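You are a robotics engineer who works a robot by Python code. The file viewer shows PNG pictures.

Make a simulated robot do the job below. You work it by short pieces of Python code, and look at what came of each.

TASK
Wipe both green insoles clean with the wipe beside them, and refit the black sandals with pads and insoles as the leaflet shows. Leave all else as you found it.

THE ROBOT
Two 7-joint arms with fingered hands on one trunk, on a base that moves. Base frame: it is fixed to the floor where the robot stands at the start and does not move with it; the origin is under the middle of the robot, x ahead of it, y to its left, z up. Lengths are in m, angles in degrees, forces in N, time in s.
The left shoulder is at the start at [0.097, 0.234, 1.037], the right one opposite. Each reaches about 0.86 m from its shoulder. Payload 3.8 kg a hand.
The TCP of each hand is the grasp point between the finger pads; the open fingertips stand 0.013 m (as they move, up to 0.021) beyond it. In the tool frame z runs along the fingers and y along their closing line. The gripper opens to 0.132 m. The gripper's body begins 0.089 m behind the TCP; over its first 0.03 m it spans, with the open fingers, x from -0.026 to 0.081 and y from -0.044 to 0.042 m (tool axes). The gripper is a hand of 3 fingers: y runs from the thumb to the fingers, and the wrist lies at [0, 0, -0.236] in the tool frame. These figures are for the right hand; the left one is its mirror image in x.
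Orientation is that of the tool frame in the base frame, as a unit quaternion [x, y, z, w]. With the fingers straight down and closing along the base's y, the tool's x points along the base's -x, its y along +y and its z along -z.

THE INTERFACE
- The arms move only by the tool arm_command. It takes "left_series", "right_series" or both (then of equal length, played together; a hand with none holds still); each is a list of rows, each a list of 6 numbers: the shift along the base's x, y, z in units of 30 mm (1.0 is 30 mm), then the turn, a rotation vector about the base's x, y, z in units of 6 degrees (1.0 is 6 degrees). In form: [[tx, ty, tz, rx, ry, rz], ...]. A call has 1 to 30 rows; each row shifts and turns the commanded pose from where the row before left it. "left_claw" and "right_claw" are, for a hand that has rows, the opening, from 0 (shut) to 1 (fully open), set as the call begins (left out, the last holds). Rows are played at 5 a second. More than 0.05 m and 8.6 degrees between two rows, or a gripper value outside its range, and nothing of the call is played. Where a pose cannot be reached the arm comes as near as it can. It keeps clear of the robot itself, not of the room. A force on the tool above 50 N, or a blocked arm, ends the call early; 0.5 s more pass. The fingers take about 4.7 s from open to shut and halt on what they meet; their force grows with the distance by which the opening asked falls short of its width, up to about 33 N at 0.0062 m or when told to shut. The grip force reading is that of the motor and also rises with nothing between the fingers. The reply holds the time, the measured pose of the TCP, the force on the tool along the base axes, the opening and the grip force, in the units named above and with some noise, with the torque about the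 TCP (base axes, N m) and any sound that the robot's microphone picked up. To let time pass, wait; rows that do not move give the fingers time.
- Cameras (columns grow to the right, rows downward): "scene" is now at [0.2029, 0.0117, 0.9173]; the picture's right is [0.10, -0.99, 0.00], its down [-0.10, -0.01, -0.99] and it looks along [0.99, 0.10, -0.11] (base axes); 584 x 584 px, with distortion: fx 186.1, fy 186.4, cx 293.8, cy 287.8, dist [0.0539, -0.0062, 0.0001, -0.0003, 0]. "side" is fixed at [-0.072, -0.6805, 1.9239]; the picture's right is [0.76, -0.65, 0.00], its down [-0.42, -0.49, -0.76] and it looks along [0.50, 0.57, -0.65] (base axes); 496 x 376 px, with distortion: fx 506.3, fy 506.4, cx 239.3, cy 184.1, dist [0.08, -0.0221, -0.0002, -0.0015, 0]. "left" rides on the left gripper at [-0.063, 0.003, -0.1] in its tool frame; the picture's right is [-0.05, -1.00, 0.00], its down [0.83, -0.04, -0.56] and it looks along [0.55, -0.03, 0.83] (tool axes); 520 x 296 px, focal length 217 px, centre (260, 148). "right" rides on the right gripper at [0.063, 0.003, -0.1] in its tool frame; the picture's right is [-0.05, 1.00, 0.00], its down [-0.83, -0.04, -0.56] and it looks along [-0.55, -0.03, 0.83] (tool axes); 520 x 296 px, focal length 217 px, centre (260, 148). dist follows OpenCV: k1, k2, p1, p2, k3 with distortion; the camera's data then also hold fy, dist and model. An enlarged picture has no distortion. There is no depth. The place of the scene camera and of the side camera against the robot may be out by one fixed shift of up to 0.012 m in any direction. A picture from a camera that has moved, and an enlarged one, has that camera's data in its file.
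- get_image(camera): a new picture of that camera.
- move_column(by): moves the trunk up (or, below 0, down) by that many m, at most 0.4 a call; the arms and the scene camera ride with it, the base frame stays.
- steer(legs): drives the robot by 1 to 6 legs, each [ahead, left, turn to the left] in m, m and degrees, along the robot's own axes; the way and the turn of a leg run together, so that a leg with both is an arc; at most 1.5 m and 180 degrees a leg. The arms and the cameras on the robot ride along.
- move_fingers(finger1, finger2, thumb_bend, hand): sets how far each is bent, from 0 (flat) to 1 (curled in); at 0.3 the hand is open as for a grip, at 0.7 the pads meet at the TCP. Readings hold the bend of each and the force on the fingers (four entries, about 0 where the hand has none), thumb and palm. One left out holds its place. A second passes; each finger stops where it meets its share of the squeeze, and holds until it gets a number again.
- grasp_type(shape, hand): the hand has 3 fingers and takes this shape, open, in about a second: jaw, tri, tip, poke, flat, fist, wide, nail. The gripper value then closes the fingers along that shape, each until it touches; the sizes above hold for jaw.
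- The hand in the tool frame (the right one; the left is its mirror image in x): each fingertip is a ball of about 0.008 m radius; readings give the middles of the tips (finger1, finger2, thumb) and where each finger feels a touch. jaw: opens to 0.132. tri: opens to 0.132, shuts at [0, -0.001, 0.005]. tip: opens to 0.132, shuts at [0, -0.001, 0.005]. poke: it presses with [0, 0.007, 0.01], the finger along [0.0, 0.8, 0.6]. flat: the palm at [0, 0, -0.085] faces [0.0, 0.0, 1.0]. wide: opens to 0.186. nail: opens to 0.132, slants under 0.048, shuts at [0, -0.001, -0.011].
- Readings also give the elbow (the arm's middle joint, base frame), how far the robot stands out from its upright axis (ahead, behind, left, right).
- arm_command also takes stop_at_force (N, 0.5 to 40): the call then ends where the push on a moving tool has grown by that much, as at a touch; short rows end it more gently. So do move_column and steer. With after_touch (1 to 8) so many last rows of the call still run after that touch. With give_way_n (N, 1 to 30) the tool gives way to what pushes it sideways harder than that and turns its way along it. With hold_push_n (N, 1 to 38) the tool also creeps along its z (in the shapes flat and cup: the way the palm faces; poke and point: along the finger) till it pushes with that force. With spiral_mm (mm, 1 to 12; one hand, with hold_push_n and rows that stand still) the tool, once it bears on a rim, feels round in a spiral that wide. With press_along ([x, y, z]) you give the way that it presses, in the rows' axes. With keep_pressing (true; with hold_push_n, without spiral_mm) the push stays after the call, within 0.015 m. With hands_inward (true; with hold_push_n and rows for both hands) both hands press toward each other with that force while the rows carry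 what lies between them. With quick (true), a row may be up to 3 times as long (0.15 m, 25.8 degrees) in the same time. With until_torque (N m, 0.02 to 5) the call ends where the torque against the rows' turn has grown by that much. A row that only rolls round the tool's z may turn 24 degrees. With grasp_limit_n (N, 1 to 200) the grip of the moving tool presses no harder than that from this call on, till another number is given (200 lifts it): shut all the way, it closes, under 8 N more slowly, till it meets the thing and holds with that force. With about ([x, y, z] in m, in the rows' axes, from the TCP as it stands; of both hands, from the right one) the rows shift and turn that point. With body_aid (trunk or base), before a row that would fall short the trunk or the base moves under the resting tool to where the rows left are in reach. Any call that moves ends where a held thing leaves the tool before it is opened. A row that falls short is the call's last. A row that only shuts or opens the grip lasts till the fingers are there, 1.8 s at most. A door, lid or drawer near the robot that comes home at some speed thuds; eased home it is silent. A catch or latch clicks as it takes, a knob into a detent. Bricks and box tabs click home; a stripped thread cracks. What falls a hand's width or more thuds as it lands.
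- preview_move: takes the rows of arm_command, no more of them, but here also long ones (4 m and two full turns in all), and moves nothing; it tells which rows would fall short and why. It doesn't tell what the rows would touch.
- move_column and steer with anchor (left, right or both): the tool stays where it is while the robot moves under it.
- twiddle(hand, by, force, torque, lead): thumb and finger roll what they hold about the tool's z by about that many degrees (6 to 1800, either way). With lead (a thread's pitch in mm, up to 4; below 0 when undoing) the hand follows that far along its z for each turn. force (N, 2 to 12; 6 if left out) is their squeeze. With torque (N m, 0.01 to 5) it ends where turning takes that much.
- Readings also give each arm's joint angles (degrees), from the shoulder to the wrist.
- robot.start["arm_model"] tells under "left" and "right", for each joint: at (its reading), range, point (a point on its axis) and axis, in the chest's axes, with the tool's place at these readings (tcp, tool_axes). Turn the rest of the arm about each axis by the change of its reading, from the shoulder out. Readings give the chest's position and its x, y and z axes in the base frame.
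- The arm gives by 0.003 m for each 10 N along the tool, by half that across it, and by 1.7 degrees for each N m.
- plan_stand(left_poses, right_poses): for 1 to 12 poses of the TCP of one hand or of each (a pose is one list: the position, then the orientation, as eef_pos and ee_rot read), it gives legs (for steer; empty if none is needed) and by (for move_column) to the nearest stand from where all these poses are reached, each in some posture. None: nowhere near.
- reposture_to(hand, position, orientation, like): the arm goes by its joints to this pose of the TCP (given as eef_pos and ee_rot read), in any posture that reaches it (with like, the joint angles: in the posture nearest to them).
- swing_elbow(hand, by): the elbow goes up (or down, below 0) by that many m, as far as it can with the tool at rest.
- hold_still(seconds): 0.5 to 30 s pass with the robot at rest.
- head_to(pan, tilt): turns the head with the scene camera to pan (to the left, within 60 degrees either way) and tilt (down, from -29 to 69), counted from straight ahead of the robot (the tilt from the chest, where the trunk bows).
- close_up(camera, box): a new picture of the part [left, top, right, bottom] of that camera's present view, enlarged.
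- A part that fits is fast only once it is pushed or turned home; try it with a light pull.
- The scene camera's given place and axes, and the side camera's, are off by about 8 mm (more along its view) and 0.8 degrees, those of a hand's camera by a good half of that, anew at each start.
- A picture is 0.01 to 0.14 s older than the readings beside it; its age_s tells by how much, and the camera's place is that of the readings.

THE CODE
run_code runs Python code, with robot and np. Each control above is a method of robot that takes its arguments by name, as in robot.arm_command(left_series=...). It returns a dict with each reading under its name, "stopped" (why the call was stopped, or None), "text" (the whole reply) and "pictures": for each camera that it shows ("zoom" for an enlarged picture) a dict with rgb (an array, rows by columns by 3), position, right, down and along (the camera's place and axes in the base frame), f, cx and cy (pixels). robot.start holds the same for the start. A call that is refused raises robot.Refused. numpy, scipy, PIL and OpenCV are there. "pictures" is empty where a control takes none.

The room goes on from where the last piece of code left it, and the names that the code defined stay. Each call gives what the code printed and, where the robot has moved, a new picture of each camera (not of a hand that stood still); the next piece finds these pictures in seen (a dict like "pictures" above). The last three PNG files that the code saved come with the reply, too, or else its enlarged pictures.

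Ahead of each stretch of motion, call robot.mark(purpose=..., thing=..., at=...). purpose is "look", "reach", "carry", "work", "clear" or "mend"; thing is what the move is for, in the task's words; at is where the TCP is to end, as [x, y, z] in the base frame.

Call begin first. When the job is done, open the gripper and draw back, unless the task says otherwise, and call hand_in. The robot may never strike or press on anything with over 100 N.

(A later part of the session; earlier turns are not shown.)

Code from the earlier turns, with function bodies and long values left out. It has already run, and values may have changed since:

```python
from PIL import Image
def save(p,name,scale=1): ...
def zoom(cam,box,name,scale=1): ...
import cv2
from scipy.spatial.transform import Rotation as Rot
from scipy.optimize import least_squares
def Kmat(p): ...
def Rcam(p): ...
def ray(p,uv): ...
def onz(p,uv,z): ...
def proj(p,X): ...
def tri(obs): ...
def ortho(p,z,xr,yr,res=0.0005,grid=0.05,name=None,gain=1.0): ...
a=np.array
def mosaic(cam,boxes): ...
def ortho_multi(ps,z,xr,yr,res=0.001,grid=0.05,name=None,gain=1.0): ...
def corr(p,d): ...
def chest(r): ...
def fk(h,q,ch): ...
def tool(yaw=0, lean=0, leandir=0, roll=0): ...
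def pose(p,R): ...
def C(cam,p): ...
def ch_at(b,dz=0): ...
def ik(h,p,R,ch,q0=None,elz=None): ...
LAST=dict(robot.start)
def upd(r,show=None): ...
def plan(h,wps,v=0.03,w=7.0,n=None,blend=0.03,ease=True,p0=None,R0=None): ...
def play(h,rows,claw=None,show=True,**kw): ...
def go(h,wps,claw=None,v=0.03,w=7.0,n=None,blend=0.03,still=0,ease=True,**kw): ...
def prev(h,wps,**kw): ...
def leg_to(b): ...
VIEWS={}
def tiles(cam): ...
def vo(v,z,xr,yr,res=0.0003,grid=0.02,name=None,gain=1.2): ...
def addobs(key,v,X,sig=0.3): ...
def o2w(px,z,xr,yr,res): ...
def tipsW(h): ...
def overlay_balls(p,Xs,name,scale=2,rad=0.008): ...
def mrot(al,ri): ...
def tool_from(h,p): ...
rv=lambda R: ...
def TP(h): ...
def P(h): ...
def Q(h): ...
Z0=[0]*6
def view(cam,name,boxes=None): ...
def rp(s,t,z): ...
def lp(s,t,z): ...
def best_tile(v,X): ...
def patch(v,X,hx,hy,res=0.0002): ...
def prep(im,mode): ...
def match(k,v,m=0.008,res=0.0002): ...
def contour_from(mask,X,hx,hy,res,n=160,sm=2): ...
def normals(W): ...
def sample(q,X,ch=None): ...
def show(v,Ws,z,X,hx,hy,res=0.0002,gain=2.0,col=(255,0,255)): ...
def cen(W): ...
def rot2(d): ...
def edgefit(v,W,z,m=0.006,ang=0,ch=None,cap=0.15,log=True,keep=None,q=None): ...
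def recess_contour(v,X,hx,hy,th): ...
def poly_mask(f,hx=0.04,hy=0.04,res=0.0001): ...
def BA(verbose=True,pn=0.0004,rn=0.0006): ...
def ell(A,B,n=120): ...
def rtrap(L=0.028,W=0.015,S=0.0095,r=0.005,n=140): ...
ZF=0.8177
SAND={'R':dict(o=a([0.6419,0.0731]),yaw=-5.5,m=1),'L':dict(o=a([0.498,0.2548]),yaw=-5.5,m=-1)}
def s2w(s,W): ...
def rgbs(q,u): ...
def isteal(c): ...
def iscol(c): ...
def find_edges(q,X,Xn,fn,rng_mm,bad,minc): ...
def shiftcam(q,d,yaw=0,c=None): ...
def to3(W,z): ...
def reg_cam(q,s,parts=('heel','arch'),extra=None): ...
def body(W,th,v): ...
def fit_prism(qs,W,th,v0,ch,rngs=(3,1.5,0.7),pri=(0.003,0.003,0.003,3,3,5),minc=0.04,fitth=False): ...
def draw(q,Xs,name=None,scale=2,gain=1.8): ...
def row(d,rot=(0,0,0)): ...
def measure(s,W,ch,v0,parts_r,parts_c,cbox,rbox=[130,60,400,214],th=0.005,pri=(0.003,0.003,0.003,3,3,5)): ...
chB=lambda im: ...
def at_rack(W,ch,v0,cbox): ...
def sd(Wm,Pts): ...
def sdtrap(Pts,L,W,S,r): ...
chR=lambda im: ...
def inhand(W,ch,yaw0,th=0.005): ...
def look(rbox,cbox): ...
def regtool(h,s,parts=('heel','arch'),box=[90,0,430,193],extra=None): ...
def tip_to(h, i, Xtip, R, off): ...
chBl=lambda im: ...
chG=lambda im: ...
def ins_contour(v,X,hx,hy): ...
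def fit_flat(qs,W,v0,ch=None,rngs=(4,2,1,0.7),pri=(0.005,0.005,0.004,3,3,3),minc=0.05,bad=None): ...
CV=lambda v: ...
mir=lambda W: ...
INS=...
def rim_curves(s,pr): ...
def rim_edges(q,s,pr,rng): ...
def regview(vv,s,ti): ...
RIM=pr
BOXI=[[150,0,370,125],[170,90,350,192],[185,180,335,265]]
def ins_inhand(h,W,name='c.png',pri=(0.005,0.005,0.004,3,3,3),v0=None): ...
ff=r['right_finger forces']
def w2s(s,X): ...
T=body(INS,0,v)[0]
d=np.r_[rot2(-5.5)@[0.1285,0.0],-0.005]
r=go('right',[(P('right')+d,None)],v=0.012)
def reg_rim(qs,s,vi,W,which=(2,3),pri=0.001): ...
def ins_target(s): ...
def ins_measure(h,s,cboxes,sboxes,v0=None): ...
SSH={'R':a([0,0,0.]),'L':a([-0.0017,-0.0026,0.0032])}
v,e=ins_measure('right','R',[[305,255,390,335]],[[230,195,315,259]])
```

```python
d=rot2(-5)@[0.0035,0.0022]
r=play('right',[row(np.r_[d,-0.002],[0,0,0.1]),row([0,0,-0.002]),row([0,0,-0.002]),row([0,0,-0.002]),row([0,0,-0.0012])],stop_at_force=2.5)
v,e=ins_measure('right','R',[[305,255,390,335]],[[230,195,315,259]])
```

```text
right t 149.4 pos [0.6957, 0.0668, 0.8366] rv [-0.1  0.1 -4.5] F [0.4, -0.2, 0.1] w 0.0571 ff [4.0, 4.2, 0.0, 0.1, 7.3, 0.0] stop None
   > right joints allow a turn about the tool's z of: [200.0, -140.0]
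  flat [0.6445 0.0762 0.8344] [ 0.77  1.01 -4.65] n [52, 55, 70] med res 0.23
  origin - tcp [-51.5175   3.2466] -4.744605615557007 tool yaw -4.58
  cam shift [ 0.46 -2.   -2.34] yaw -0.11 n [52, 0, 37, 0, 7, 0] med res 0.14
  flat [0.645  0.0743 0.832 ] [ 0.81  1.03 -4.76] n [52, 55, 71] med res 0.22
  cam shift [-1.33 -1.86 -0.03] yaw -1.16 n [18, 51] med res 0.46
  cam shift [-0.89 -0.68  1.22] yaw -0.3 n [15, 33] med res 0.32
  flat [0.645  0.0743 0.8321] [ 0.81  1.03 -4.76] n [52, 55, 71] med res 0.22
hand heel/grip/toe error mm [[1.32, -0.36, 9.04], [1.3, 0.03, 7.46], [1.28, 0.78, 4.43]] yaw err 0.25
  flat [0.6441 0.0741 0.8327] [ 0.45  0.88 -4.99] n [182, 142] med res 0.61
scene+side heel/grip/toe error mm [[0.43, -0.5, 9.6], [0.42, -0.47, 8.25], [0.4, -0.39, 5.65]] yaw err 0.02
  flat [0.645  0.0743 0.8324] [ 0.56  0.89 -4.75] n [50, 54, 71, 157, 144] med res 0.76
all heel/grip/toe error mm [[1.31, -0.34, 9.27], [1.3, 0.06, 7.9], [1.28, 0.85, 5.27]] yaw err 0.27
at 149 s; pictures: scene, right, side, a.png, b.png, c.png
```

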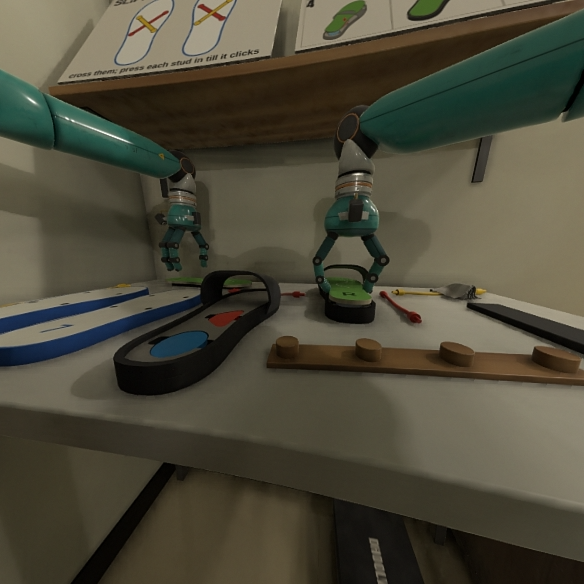

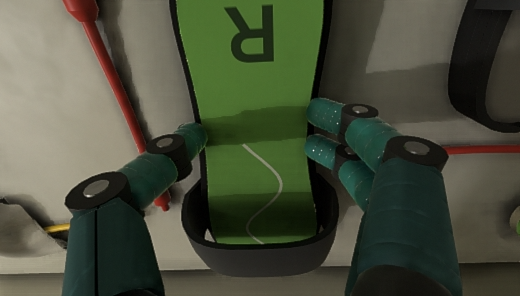

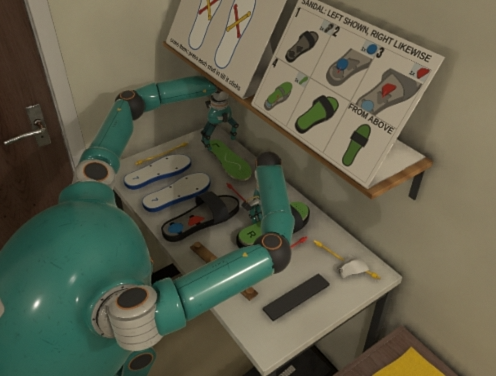

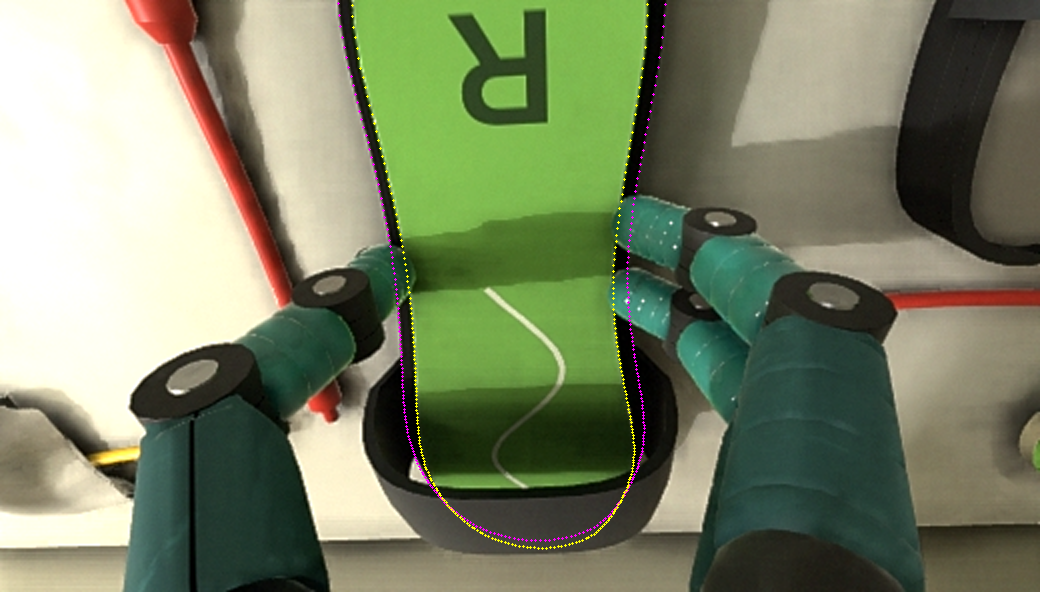

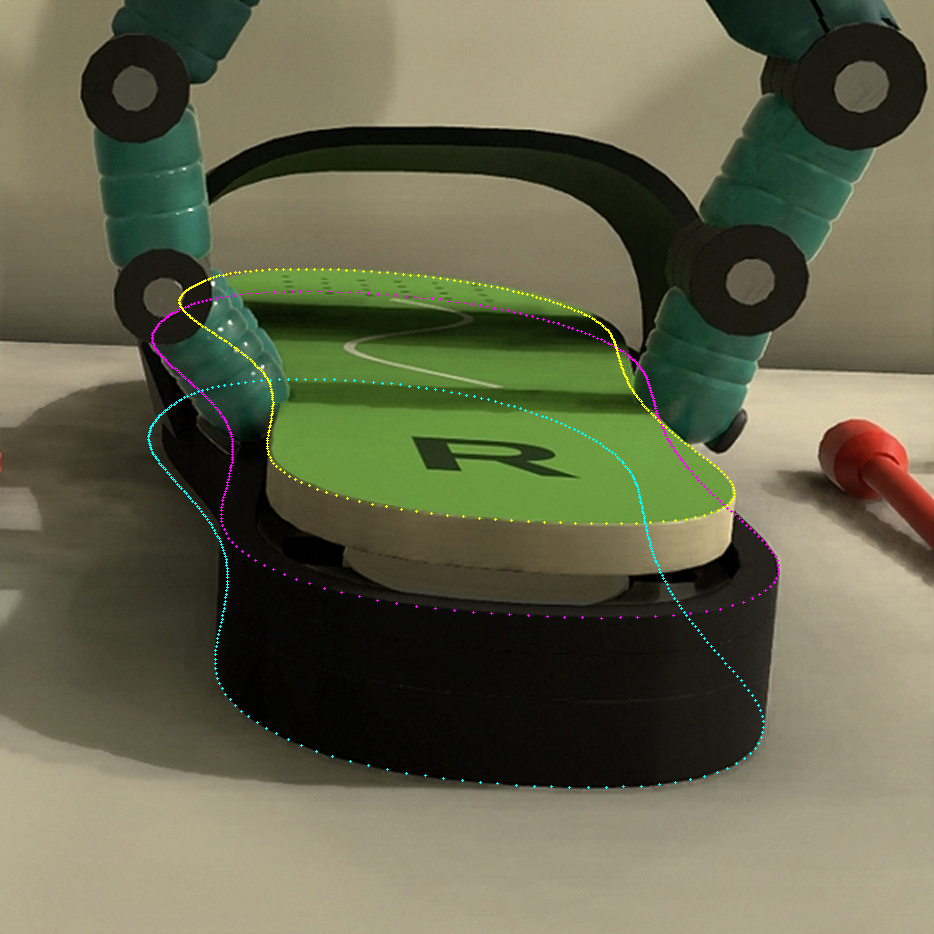

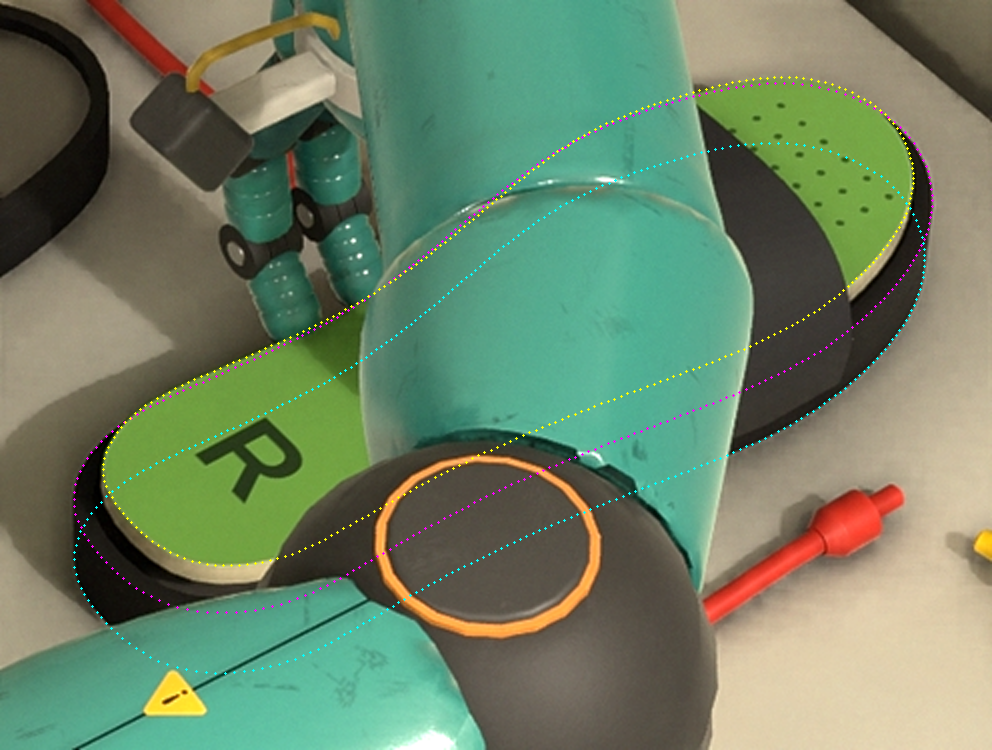

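```python
d=rot2(-5)@[-0.0013,0.0]
r=play('right',[row(np.r_[d,0],[0,0,-0.3]),row([0,0,-0.0004],np.r_[rot2(-5)@[0,0.6],0]),row([0,0,-0.0004],np.r_[rot2(-5)@[0,0.5],0])],stop_at_force=2.5)
v,e=ins_measure('right','R',[[305,255,390,335]],[[230,195,315,259]])
```

```text
right t 150.4 pos [0.6945, 0.0659, 0.8374] rv [ 0.   1.4 -5.2] F [0.4, 0.2, 0.2] w 0.0571 ff [4.0, 4.7, 0.1, 0.0, 7.3, 0.1] stop None
   > right joints allow a turn about the tool's z of: [200.0, -140.0]
  flat [0.6425 0.0767 0.8352] [ 0.54  2.57 -5.09] n [52, 55, 75] med res 0.17
  origin - tcp [-51.408    3.2152] -3.3551374383722354 tool yaw -5.09
  cam shift [ 0.61 -2.33 -1.41] yaw -0.11 n [53, 0, 38, 0, 8, 0] med res 0.18
  flat [0.6431 0.0744 0.8337] [ 0.58  2.57 -5.2 ] n [52, 55, 75] med res 0.2
  cam shift [-1.41 -2.04  0.03] yaw -1.4 n [18, 53] med res 0.44
  cam shift [-2.2  -2.06  3.28] yaw -0.19 n [29, 33] med res 0.07
  flat [0.6431 0.0744 0.8337] [ 0.57  2.57 -5.2 ] n [52, 55, 75] med res 0.23
hand heel/grip/toe error mm [[-0.64, -0.08, 11.75], [-0.73, -0.36, 7.8], [-0.9, -0.9, 0.23]] yaw err -0.18
  flat [0.6426 0.0743 0.8343] [ 0.36  2.37 -5.26] n [153, 138] med res 0.42
scene+side heel/grip/toe error mm [[-1.15, -0.21, 12.2], [-1.23, -0.58, 8.56], [-1.37, -1.31, 1.57]] yaw err -0.25
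  flat [0.6431 0.0744 0.8341] [ 0.55  2.41 -5.17] n [52, 55, 77, 154, 137] med res 0.7
all heel/grip/toe error mm [[-0.62, -0.09, 11.99], [-0.69, -0.33, 8.29], [-0.84, -0.8, 1.18]] yaw err -0.16
at 150 s; pictures: scene, side, a.png, b.png, c.png
```

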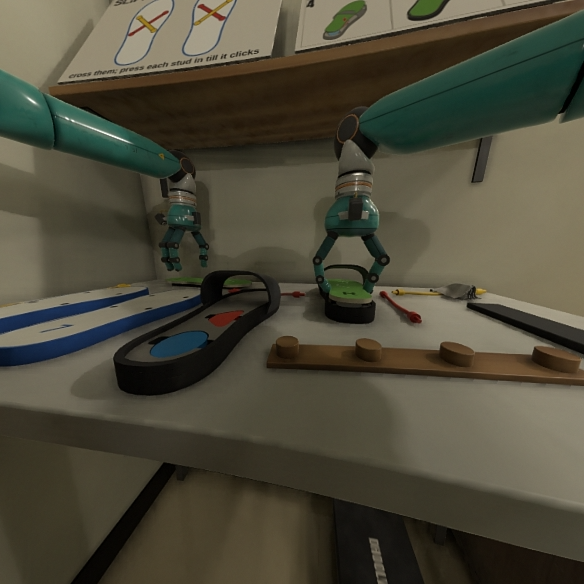

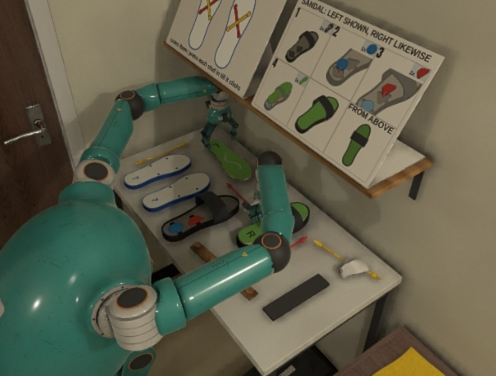

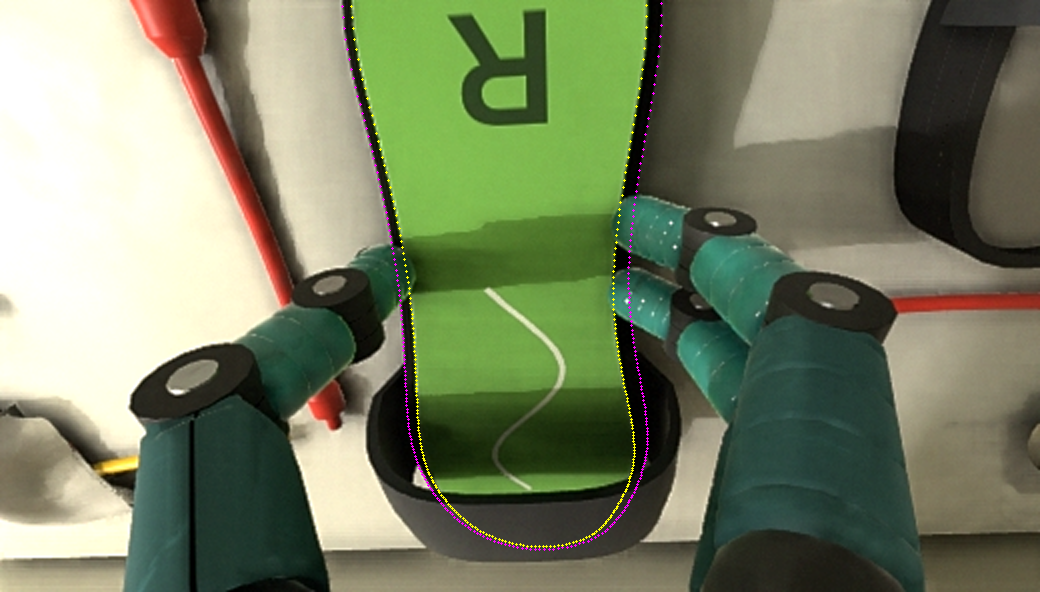

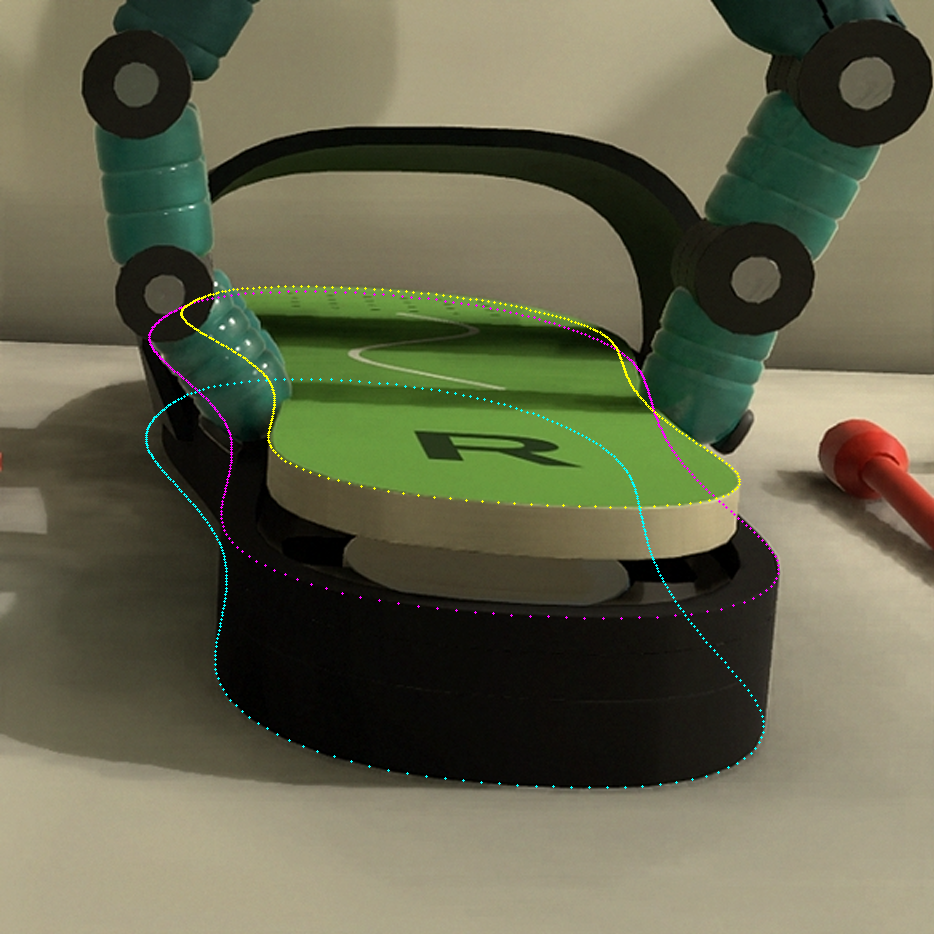

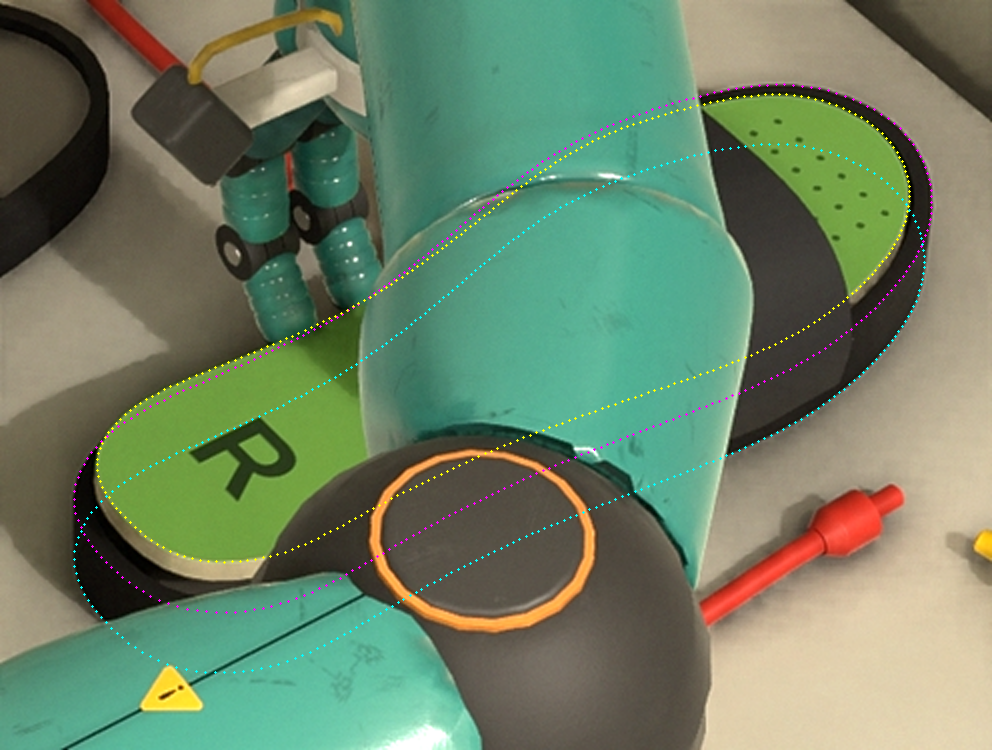

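```python
r=play('right',[row(np.r_[rot2(-5)@[0.0006,0.0002],0])])
r=play('right',[Z0]*2,claw=0.50)
look([130,0,400,154],[305,255,390,335])
draw(robot.close_up(camera='side',box=[230,195,315,259])['pictures']['zoom'],[],'c.png')
```

```text
right t 150.8 pos [0.695, 0.0662, 0.8372] rv [ 0.   1.4 -5. ] F [-1.5, -0.2, 1.4] w 0.0571 ff [3.9, 6.1, 0.0, 0.0, 7.3, 0.0] stop None
   > right joints allow a turn about the tool's z of: [200.0, -140.0]
right t 151.9 pos [0.6956, 0.0663, 0.8361] rv [ 0.   1.4 -5.2] F [0.9, -0.5, -0.3] w 0.065 ff [0.0, 0.1, 0.0, 0.0, 0.1, 0.1] stop None
   > right joints allow a turn about the tool's z of: [200.0, -140.0]
at 152 s; pictures: scene, right, side, a.png, b.png, c.png
```

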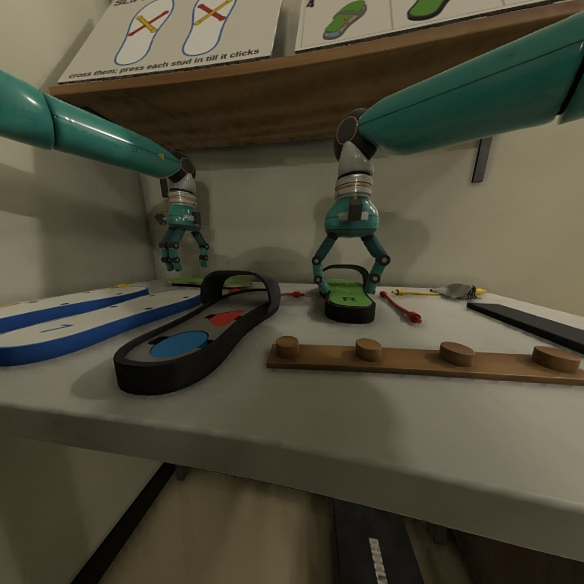

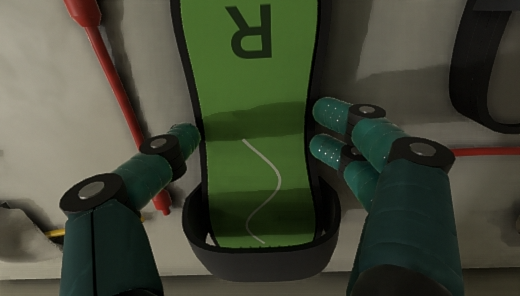

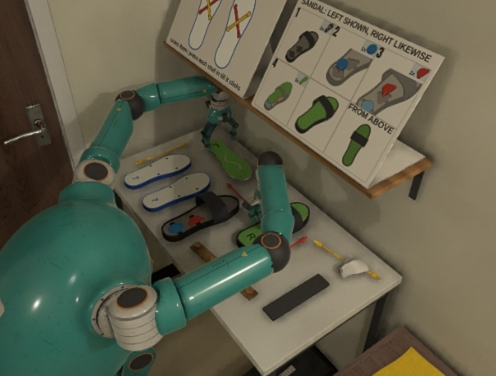

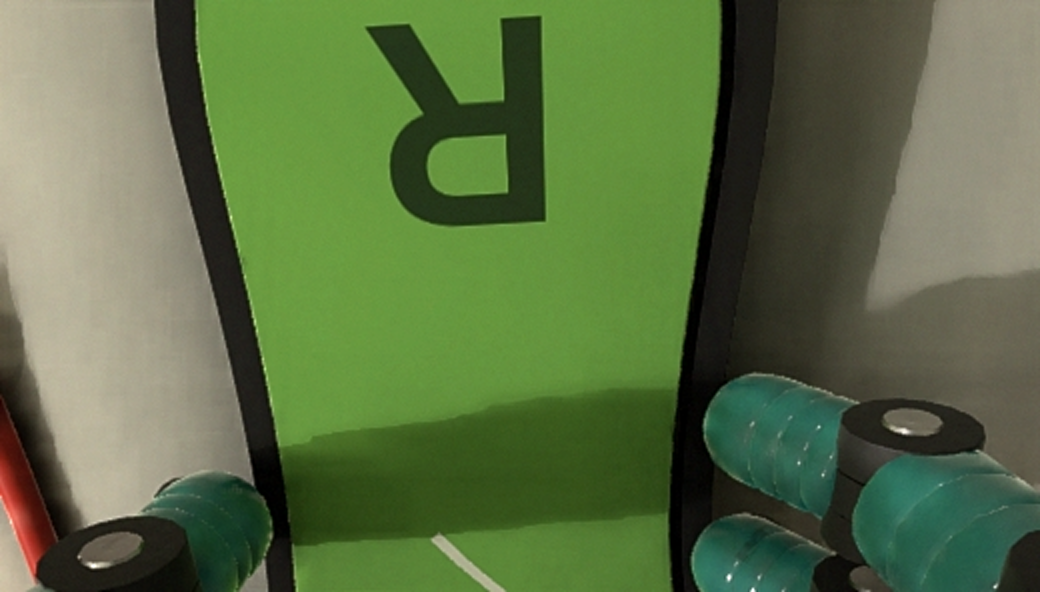

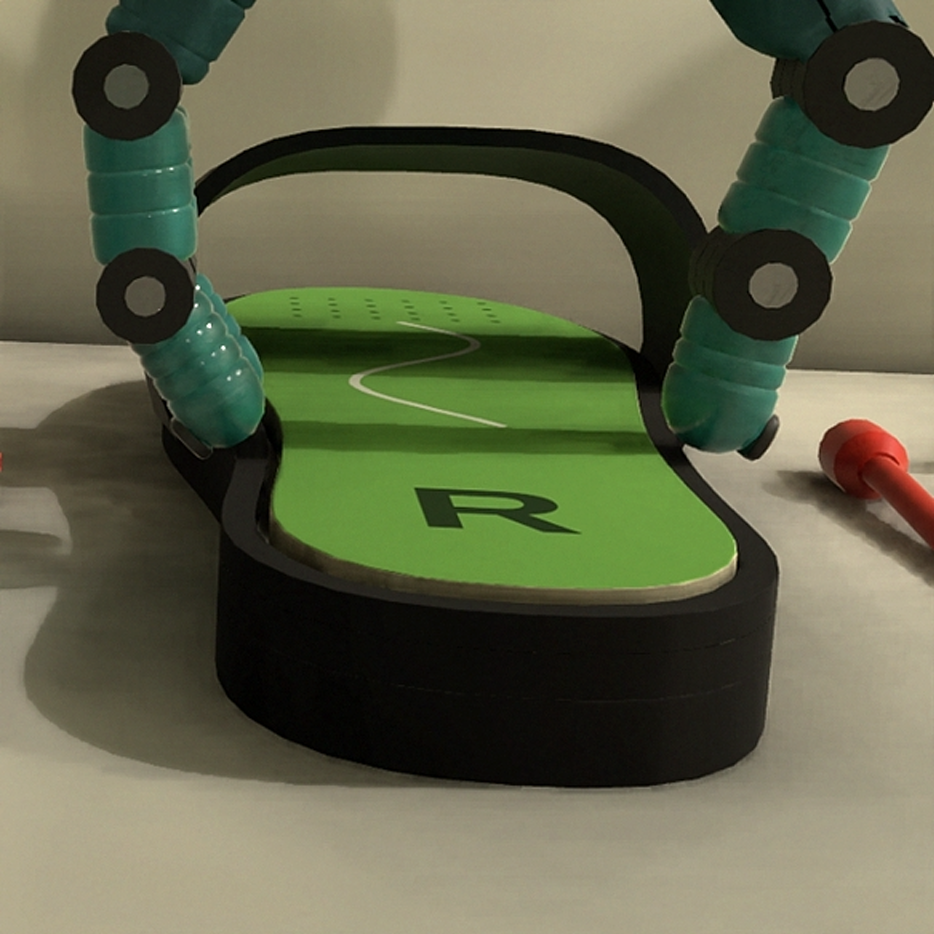

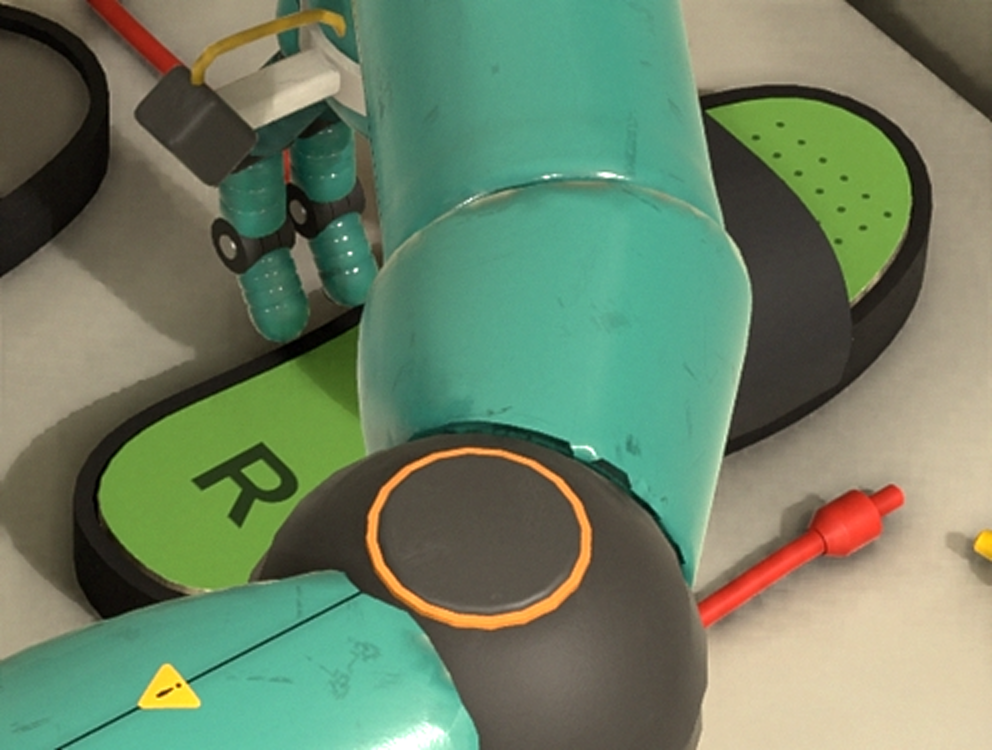

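```python
robot.mark(purpose='work',thing='press the right insole home',at=[0.706,0.066,0.838])
r=play('right',[row([0.003,0,0.005],[0,-0.7,0]),row([0.003,0,0.003],[0,-0.7,0])])
r=play('right',[row([0.002,-0.0003,0])]*2+[Z0],claw=0.18,grasp_limit_n=20)
r=play('right',[row([0,0,-0.0016])]*8,stop_at_force=12)
tgR=ins_target('R')
v,e=ins_measure('right','R',[[305,255,390,335]],[[230,195,315,259]],v0=[tgR[0],tgR[1],0.826,0,0,tgR[2]])
vL=ins_inhand('left',mir(INS),'c.png',pri=(0.005,0.005,0.004,.05,.05,3),v0=[0.857,0.503,0.8165,0,0,-99.55]); print(P('left'),rv(Q('left')),LAST['left_eef_pos'],LAST['left_fingertips'])
```

```text
right t 152.8 pos [0.7026, 0.0668, 0.8448] rv [ 0.1  0.  -4.9] F [0.4, -0.6, -0.5] w 0.0651 ff [0.0, 0.0, 0.0, 0.0, 0.2, 0.0] stop None
   > right joints allow a turn about the tool's z of: [200.0, -140.0]
right t 153.9 pos [0.7042, 0.0669, 0.8444] rv [ 0.1  0.  -4.9] F [0.2, 0.3, -0.7] w 0.0265 ff [0.1, 0.0, 0.1, 0.0, 0.1, 0.1] stop None
   > right joints allow a turn about the tool's z of: [200.0, -130.0]
right t 156.2 pos [0.7061, 0.0665, 0.8393] rv [ 0.   0.  -4.9] F [0.8, -1.2, 3.0] w 0.023 ff [0.4, 0.1, 0.0, 0.0, 2.3, 0.1] stop stopped in row 8 (right hand): the force on the tool changed by as much as was asked; the commanded pose now lies on the row's line, as far along as the tool got
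   > right joints allow a turn about the tool's z of: [200.0, -130.0]
   > stopped in row 8 (right hand): the force on the tool changed by as much as was asked; the commanded pose now lies on the row's line, as far along as the tool got
  flat [0.644  0.0727 0.8273] [-0.26  0.05 -4.97] n [55, 33, 54] med res 0.19
  origin - tcp [-62.576    1.7243] -14.799444932938943 tool yaw -4.96
  cam shift [-0.37  0.91 -3.13] yaw -0.16 n [58, 0, 18, 0, 3, 0] med res 0.1
  flat [0.6435 0.0738 0.8242] [-0.31  0.08 -5.14] n [55, 32, 56] med res 0.2
  cam shift [-1.01 -0.88 -0.18] yaw -0.1 n [52, 61] med res 0.19
  cam shift [-2.38 -2.3   3.49] yaw -0.13 n [83, 30] med res 0.04
  flat [0.6435 0.0738 0.8242] [-0.31  0.07 -5.14] n [55, 32, 56] med res 0.19
hand heel/grip/toe error mm [[-0.05, -0.76, 0.56], [-0.05, -0.95, 0.45], [-0.05, -1.31, 0.24]] yaw err -0.12
  flat [0.6433 0.0738 0.8247] [ 0.21 -0.02 -5.09] n [236, 126] med res 0.34
scene+side heel/grip/toe error mm [[-0.25, -0.77, 1.02], [-0.25, -0.89, 1.04], [-0.25, -1.12, 1.09]] yaw err -0.08
  flat [0.6435 0.0738 0.8246] [ 0.23 -0.   -5.11] n [55, 32, 54, 236, 126] med res 0.46
all heel/grip/toe error mm [[-0.07, -0.79, 0.94], [-0.07, -0.94, 0.95], [-0.07, -1.23, 0.96]] yaw err -0.1
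  flat [0.8569 0.5017 0.8152] [ -0.02  -0.14 -99.77] n [78, 97, 133] med res 0.08
  origin - tcp [-36.5121  -1.6366] -45.28575004667357 tool yaw -99.71381843011184
[0.8523 0.4654 0.8604] [ 0.15  0.19 80.29] [0.8526, 0.4675, 0.8606] [[-0.0123, 0.0516, 0.0059], [0.0124, 0.0508, 0.0047], [-0.0004, -0.0525, 0.0051]]
at 156 s; pictures: scene, right, side, a.png, b.png, c.png
```

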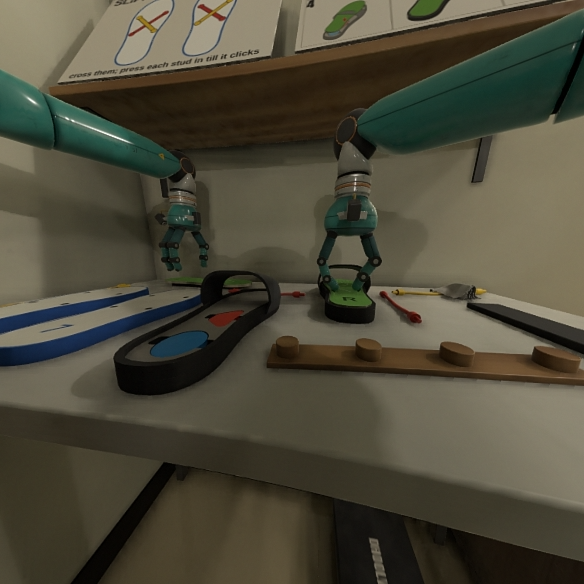

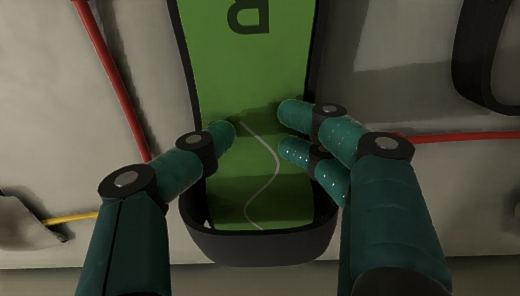

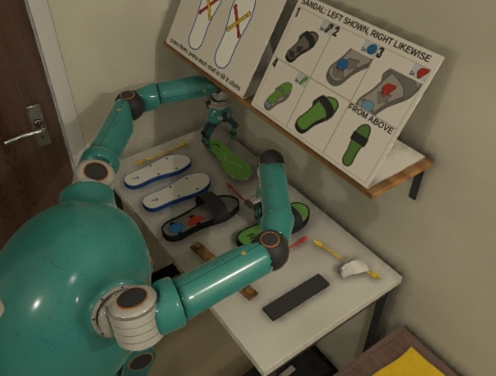

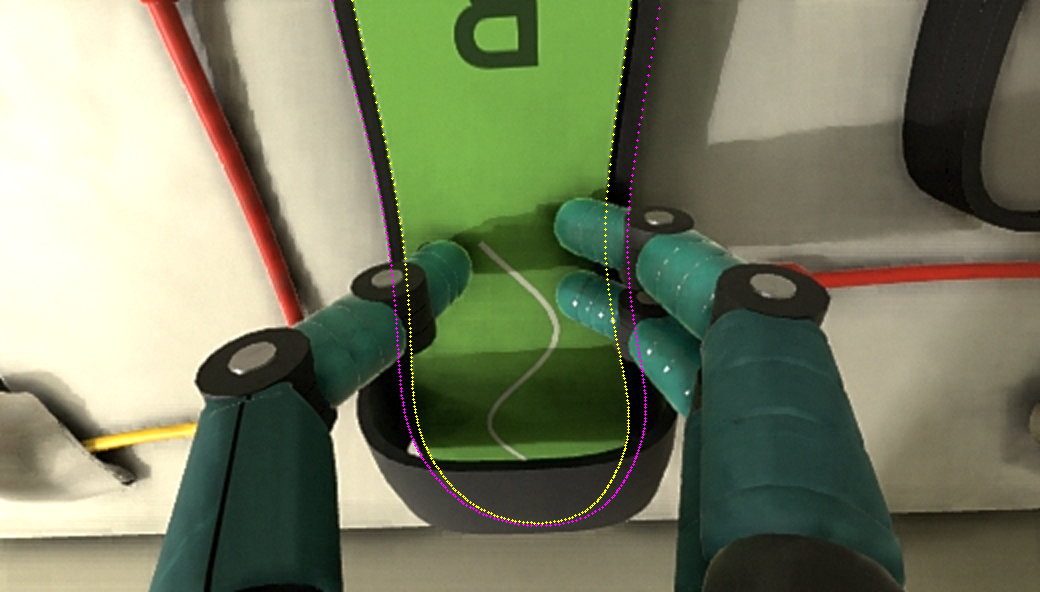

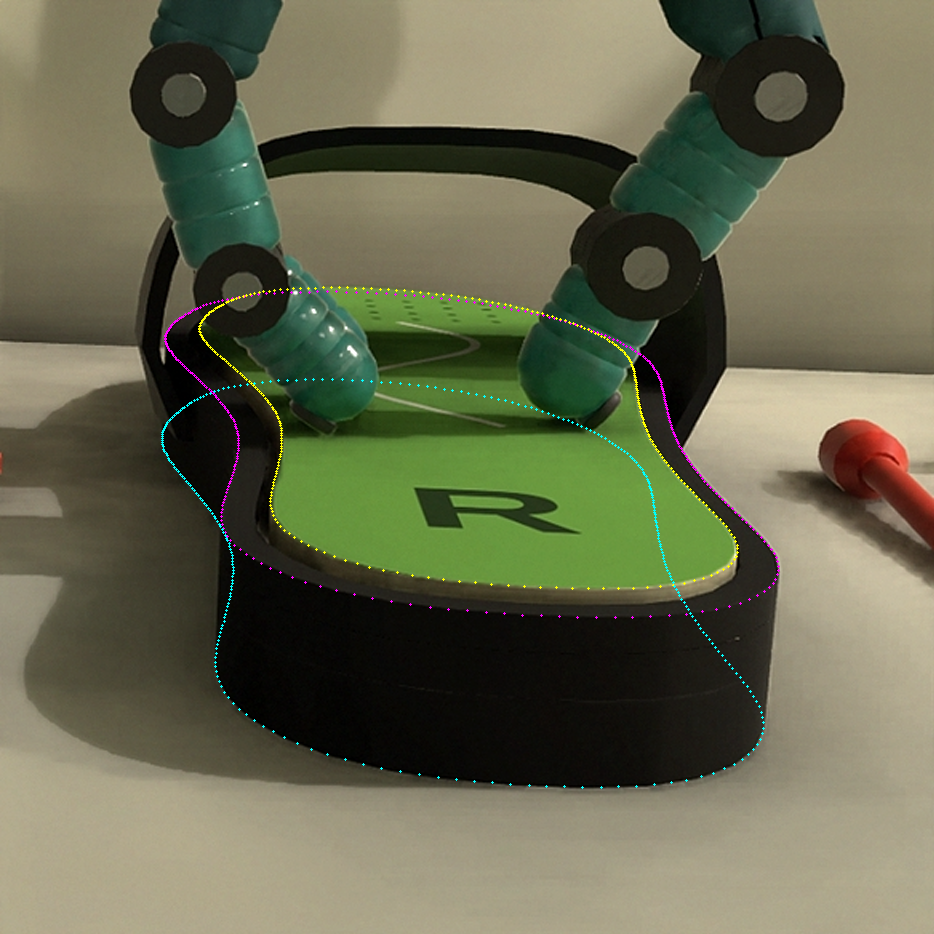

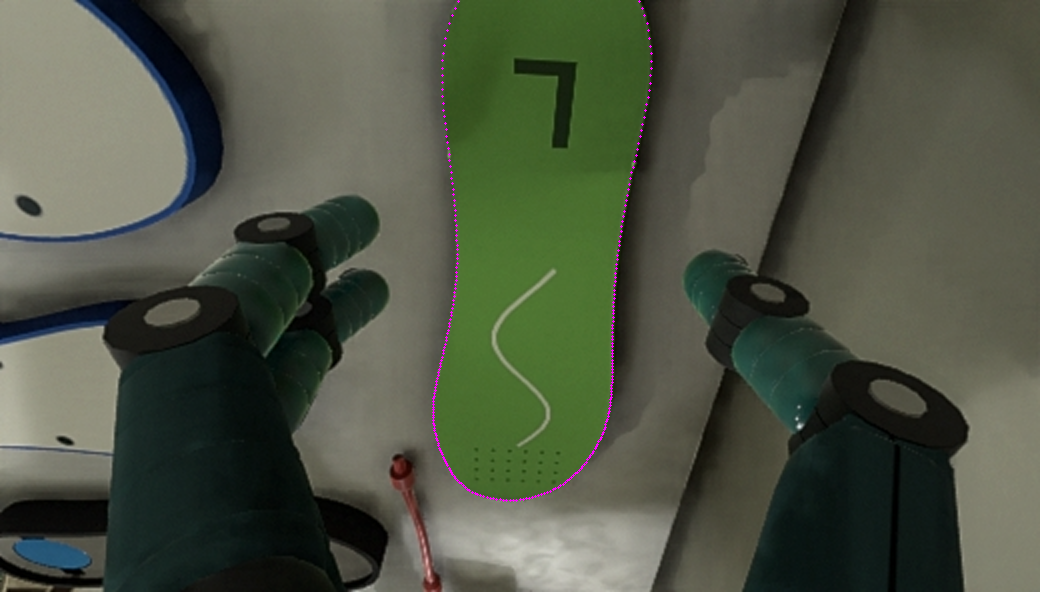

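```python
robot.mark(purpose='clear',thing='right sandal',at=[0.58,-0.13,0.93])
p=P('right')
r=go('right',[(p+[-0.025,0,0.03],None),([0.58,-0.13,0.93],tool(-5))],claw=0.6,v=0.03,blend=0.02)
d=np.r_[rot2(-99.7)@[0.0175,0.002],-0.030]
robot.mark(purpose='reach',thing='left green insole',at=[float(x) for x in P('left')+d+[0,0,-0.01]])
r=go('left',[(P('left')+d,None)],claw=0.6,v=0.012)
vL=ins_inhand('left',mir(INS),'c.png',pri=(0.005,0.005,0.004,.05,.05,3),v0=[0.857,0.502,0.816,0,0,-99.7]); print(P('left'))
view('side','S22',[[230,195,315,259],[157,187,243,252],[195,125,275,186]])
draw(VIEWS['S22'][1],[],'a.png',gain=1.5)
```

```text
right t 158.9 pos [0.5783, -0.1289, 0.9281] rv [ 0.  -0.2 -5. ] F [0.3, -0.2, 0.0] w 0.078 ff [0.0, 0.1, 0.0, 0.0, 0.0, 0.0] stop None
   > right joints allow a turn about the tool's z of: [210.0, -140.0]
left t 160.4 pos [0.8525, 0.4497, 0.8304] rv [ 0.2  0.1 80.4] F [0.3, -0.1, -0.2] w 0.079 ff [0.1, 0.1, 0.0, 0.0, 0.1, 0.1] stop None
   > left joints allow a turn about the tool's z of: [190.0, -150.0]
  flat [0.8572 0.5025 0.8155] [ -0.01   0.01 -99.72] n [60, 77, 118] med res 0.17
  origin - tcp [-54.8315  -4.4874] -15.490093962218676 tool yaw -99.65791728924351
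[0.8524 0.4477 0.831 ]
at 160 s; pictures: scene, right, left, side, c.png, a.png
```

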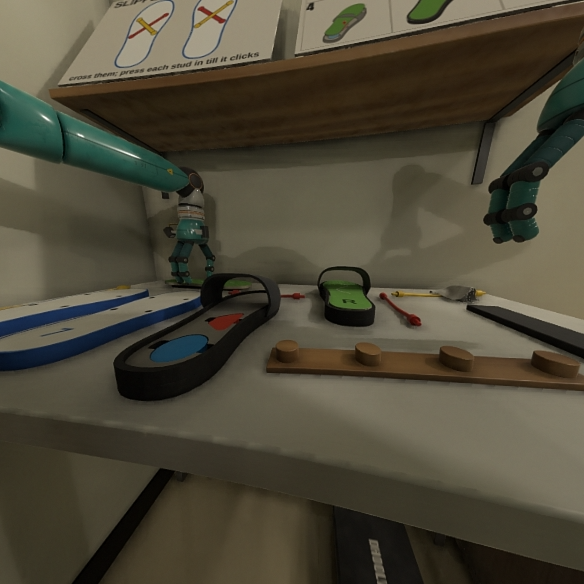

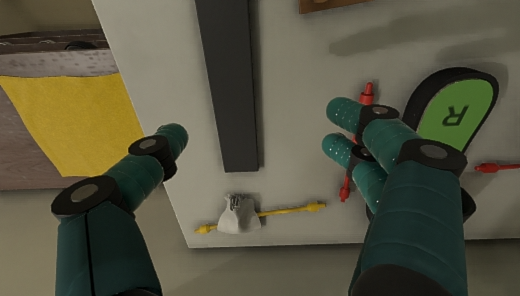

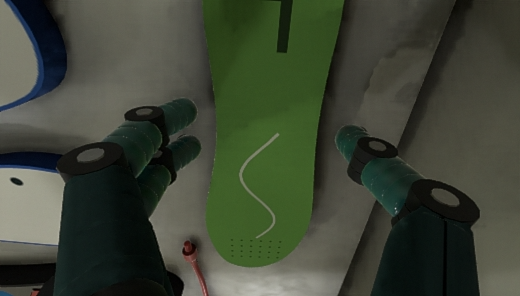

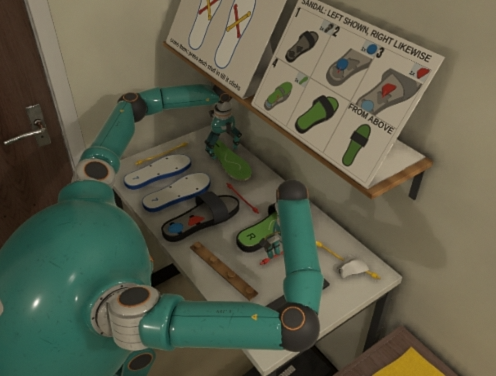

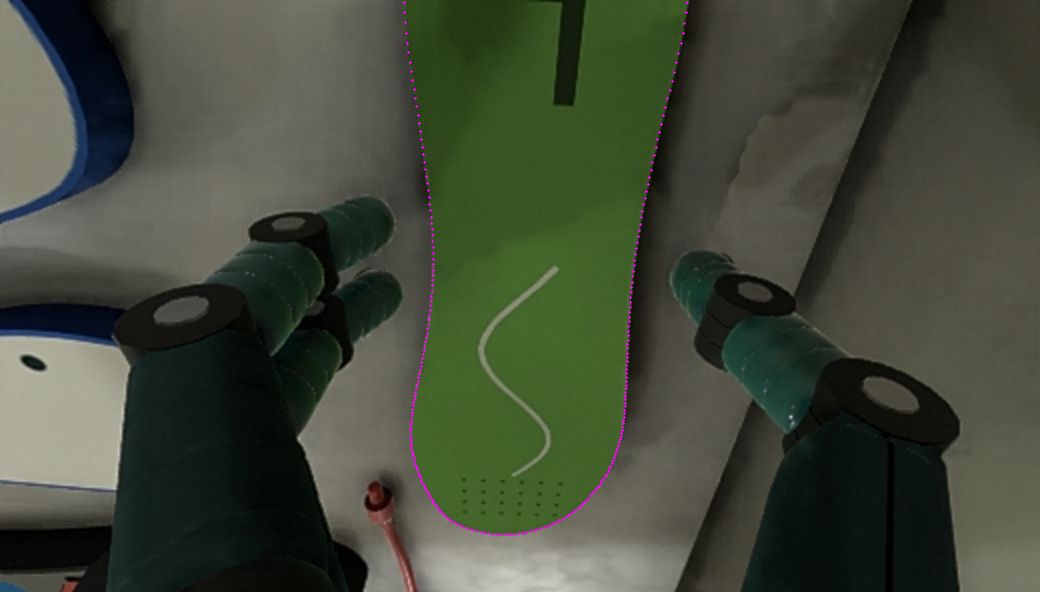

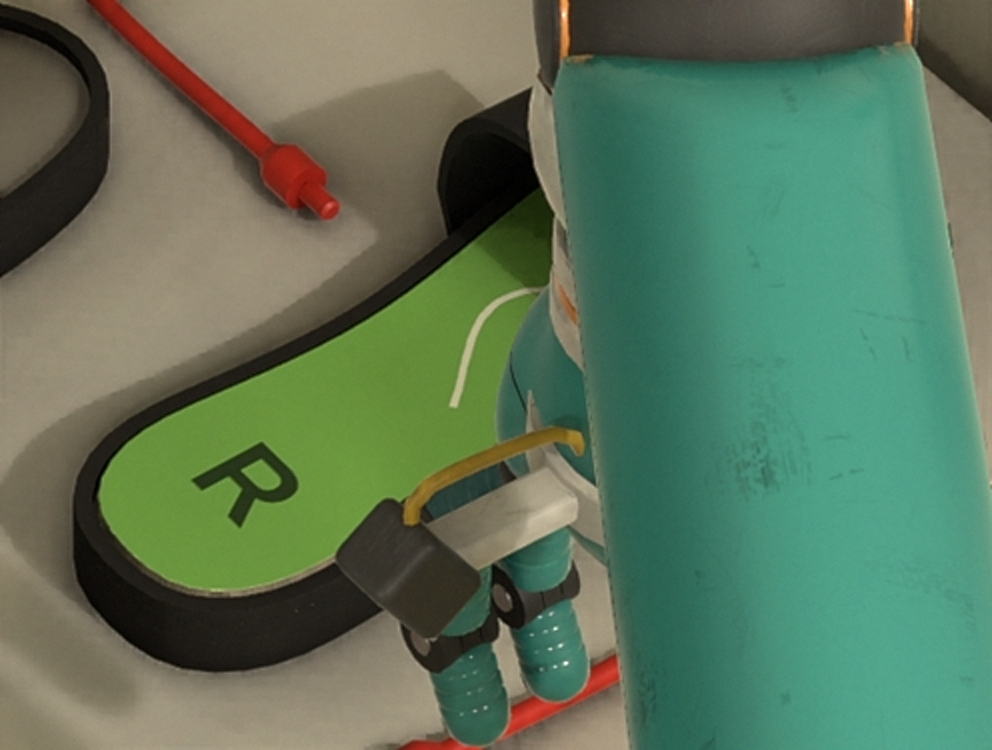

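```python
def enh(v,xr,yr,z=0.8165):
    im=vo(v,z,xr,yr,0.0004,0,None,1.0).astype('float32'); im=cv2.GaussianBlur(im,(0,0),1.5)
    q=im[...,0]/(im[...,1]+1); m=chG(im)>0.3; med=np.median(q[m]); g=im[...,1]/np.median(im[...,1][m])
    return np.hstack([np.clip(128+(q-med)*1500,0,255),np.clip(128+(g-1)*600,0,255)]).astype('uint8')
Image.fromarray(np.vstack([enh(v,(0.78,0.905),(0.28,0.56)) for v in ['S0','S12','L14','S22']])).save('a.png')
Image.fromarray(np.hstack([enh(v,(0.46,0.74),(-0.215,-0.105)) for v in ['R0','R9','R21']])).save('b.png')
```

```text
at 160 s; pictures: a.png, b.png
```

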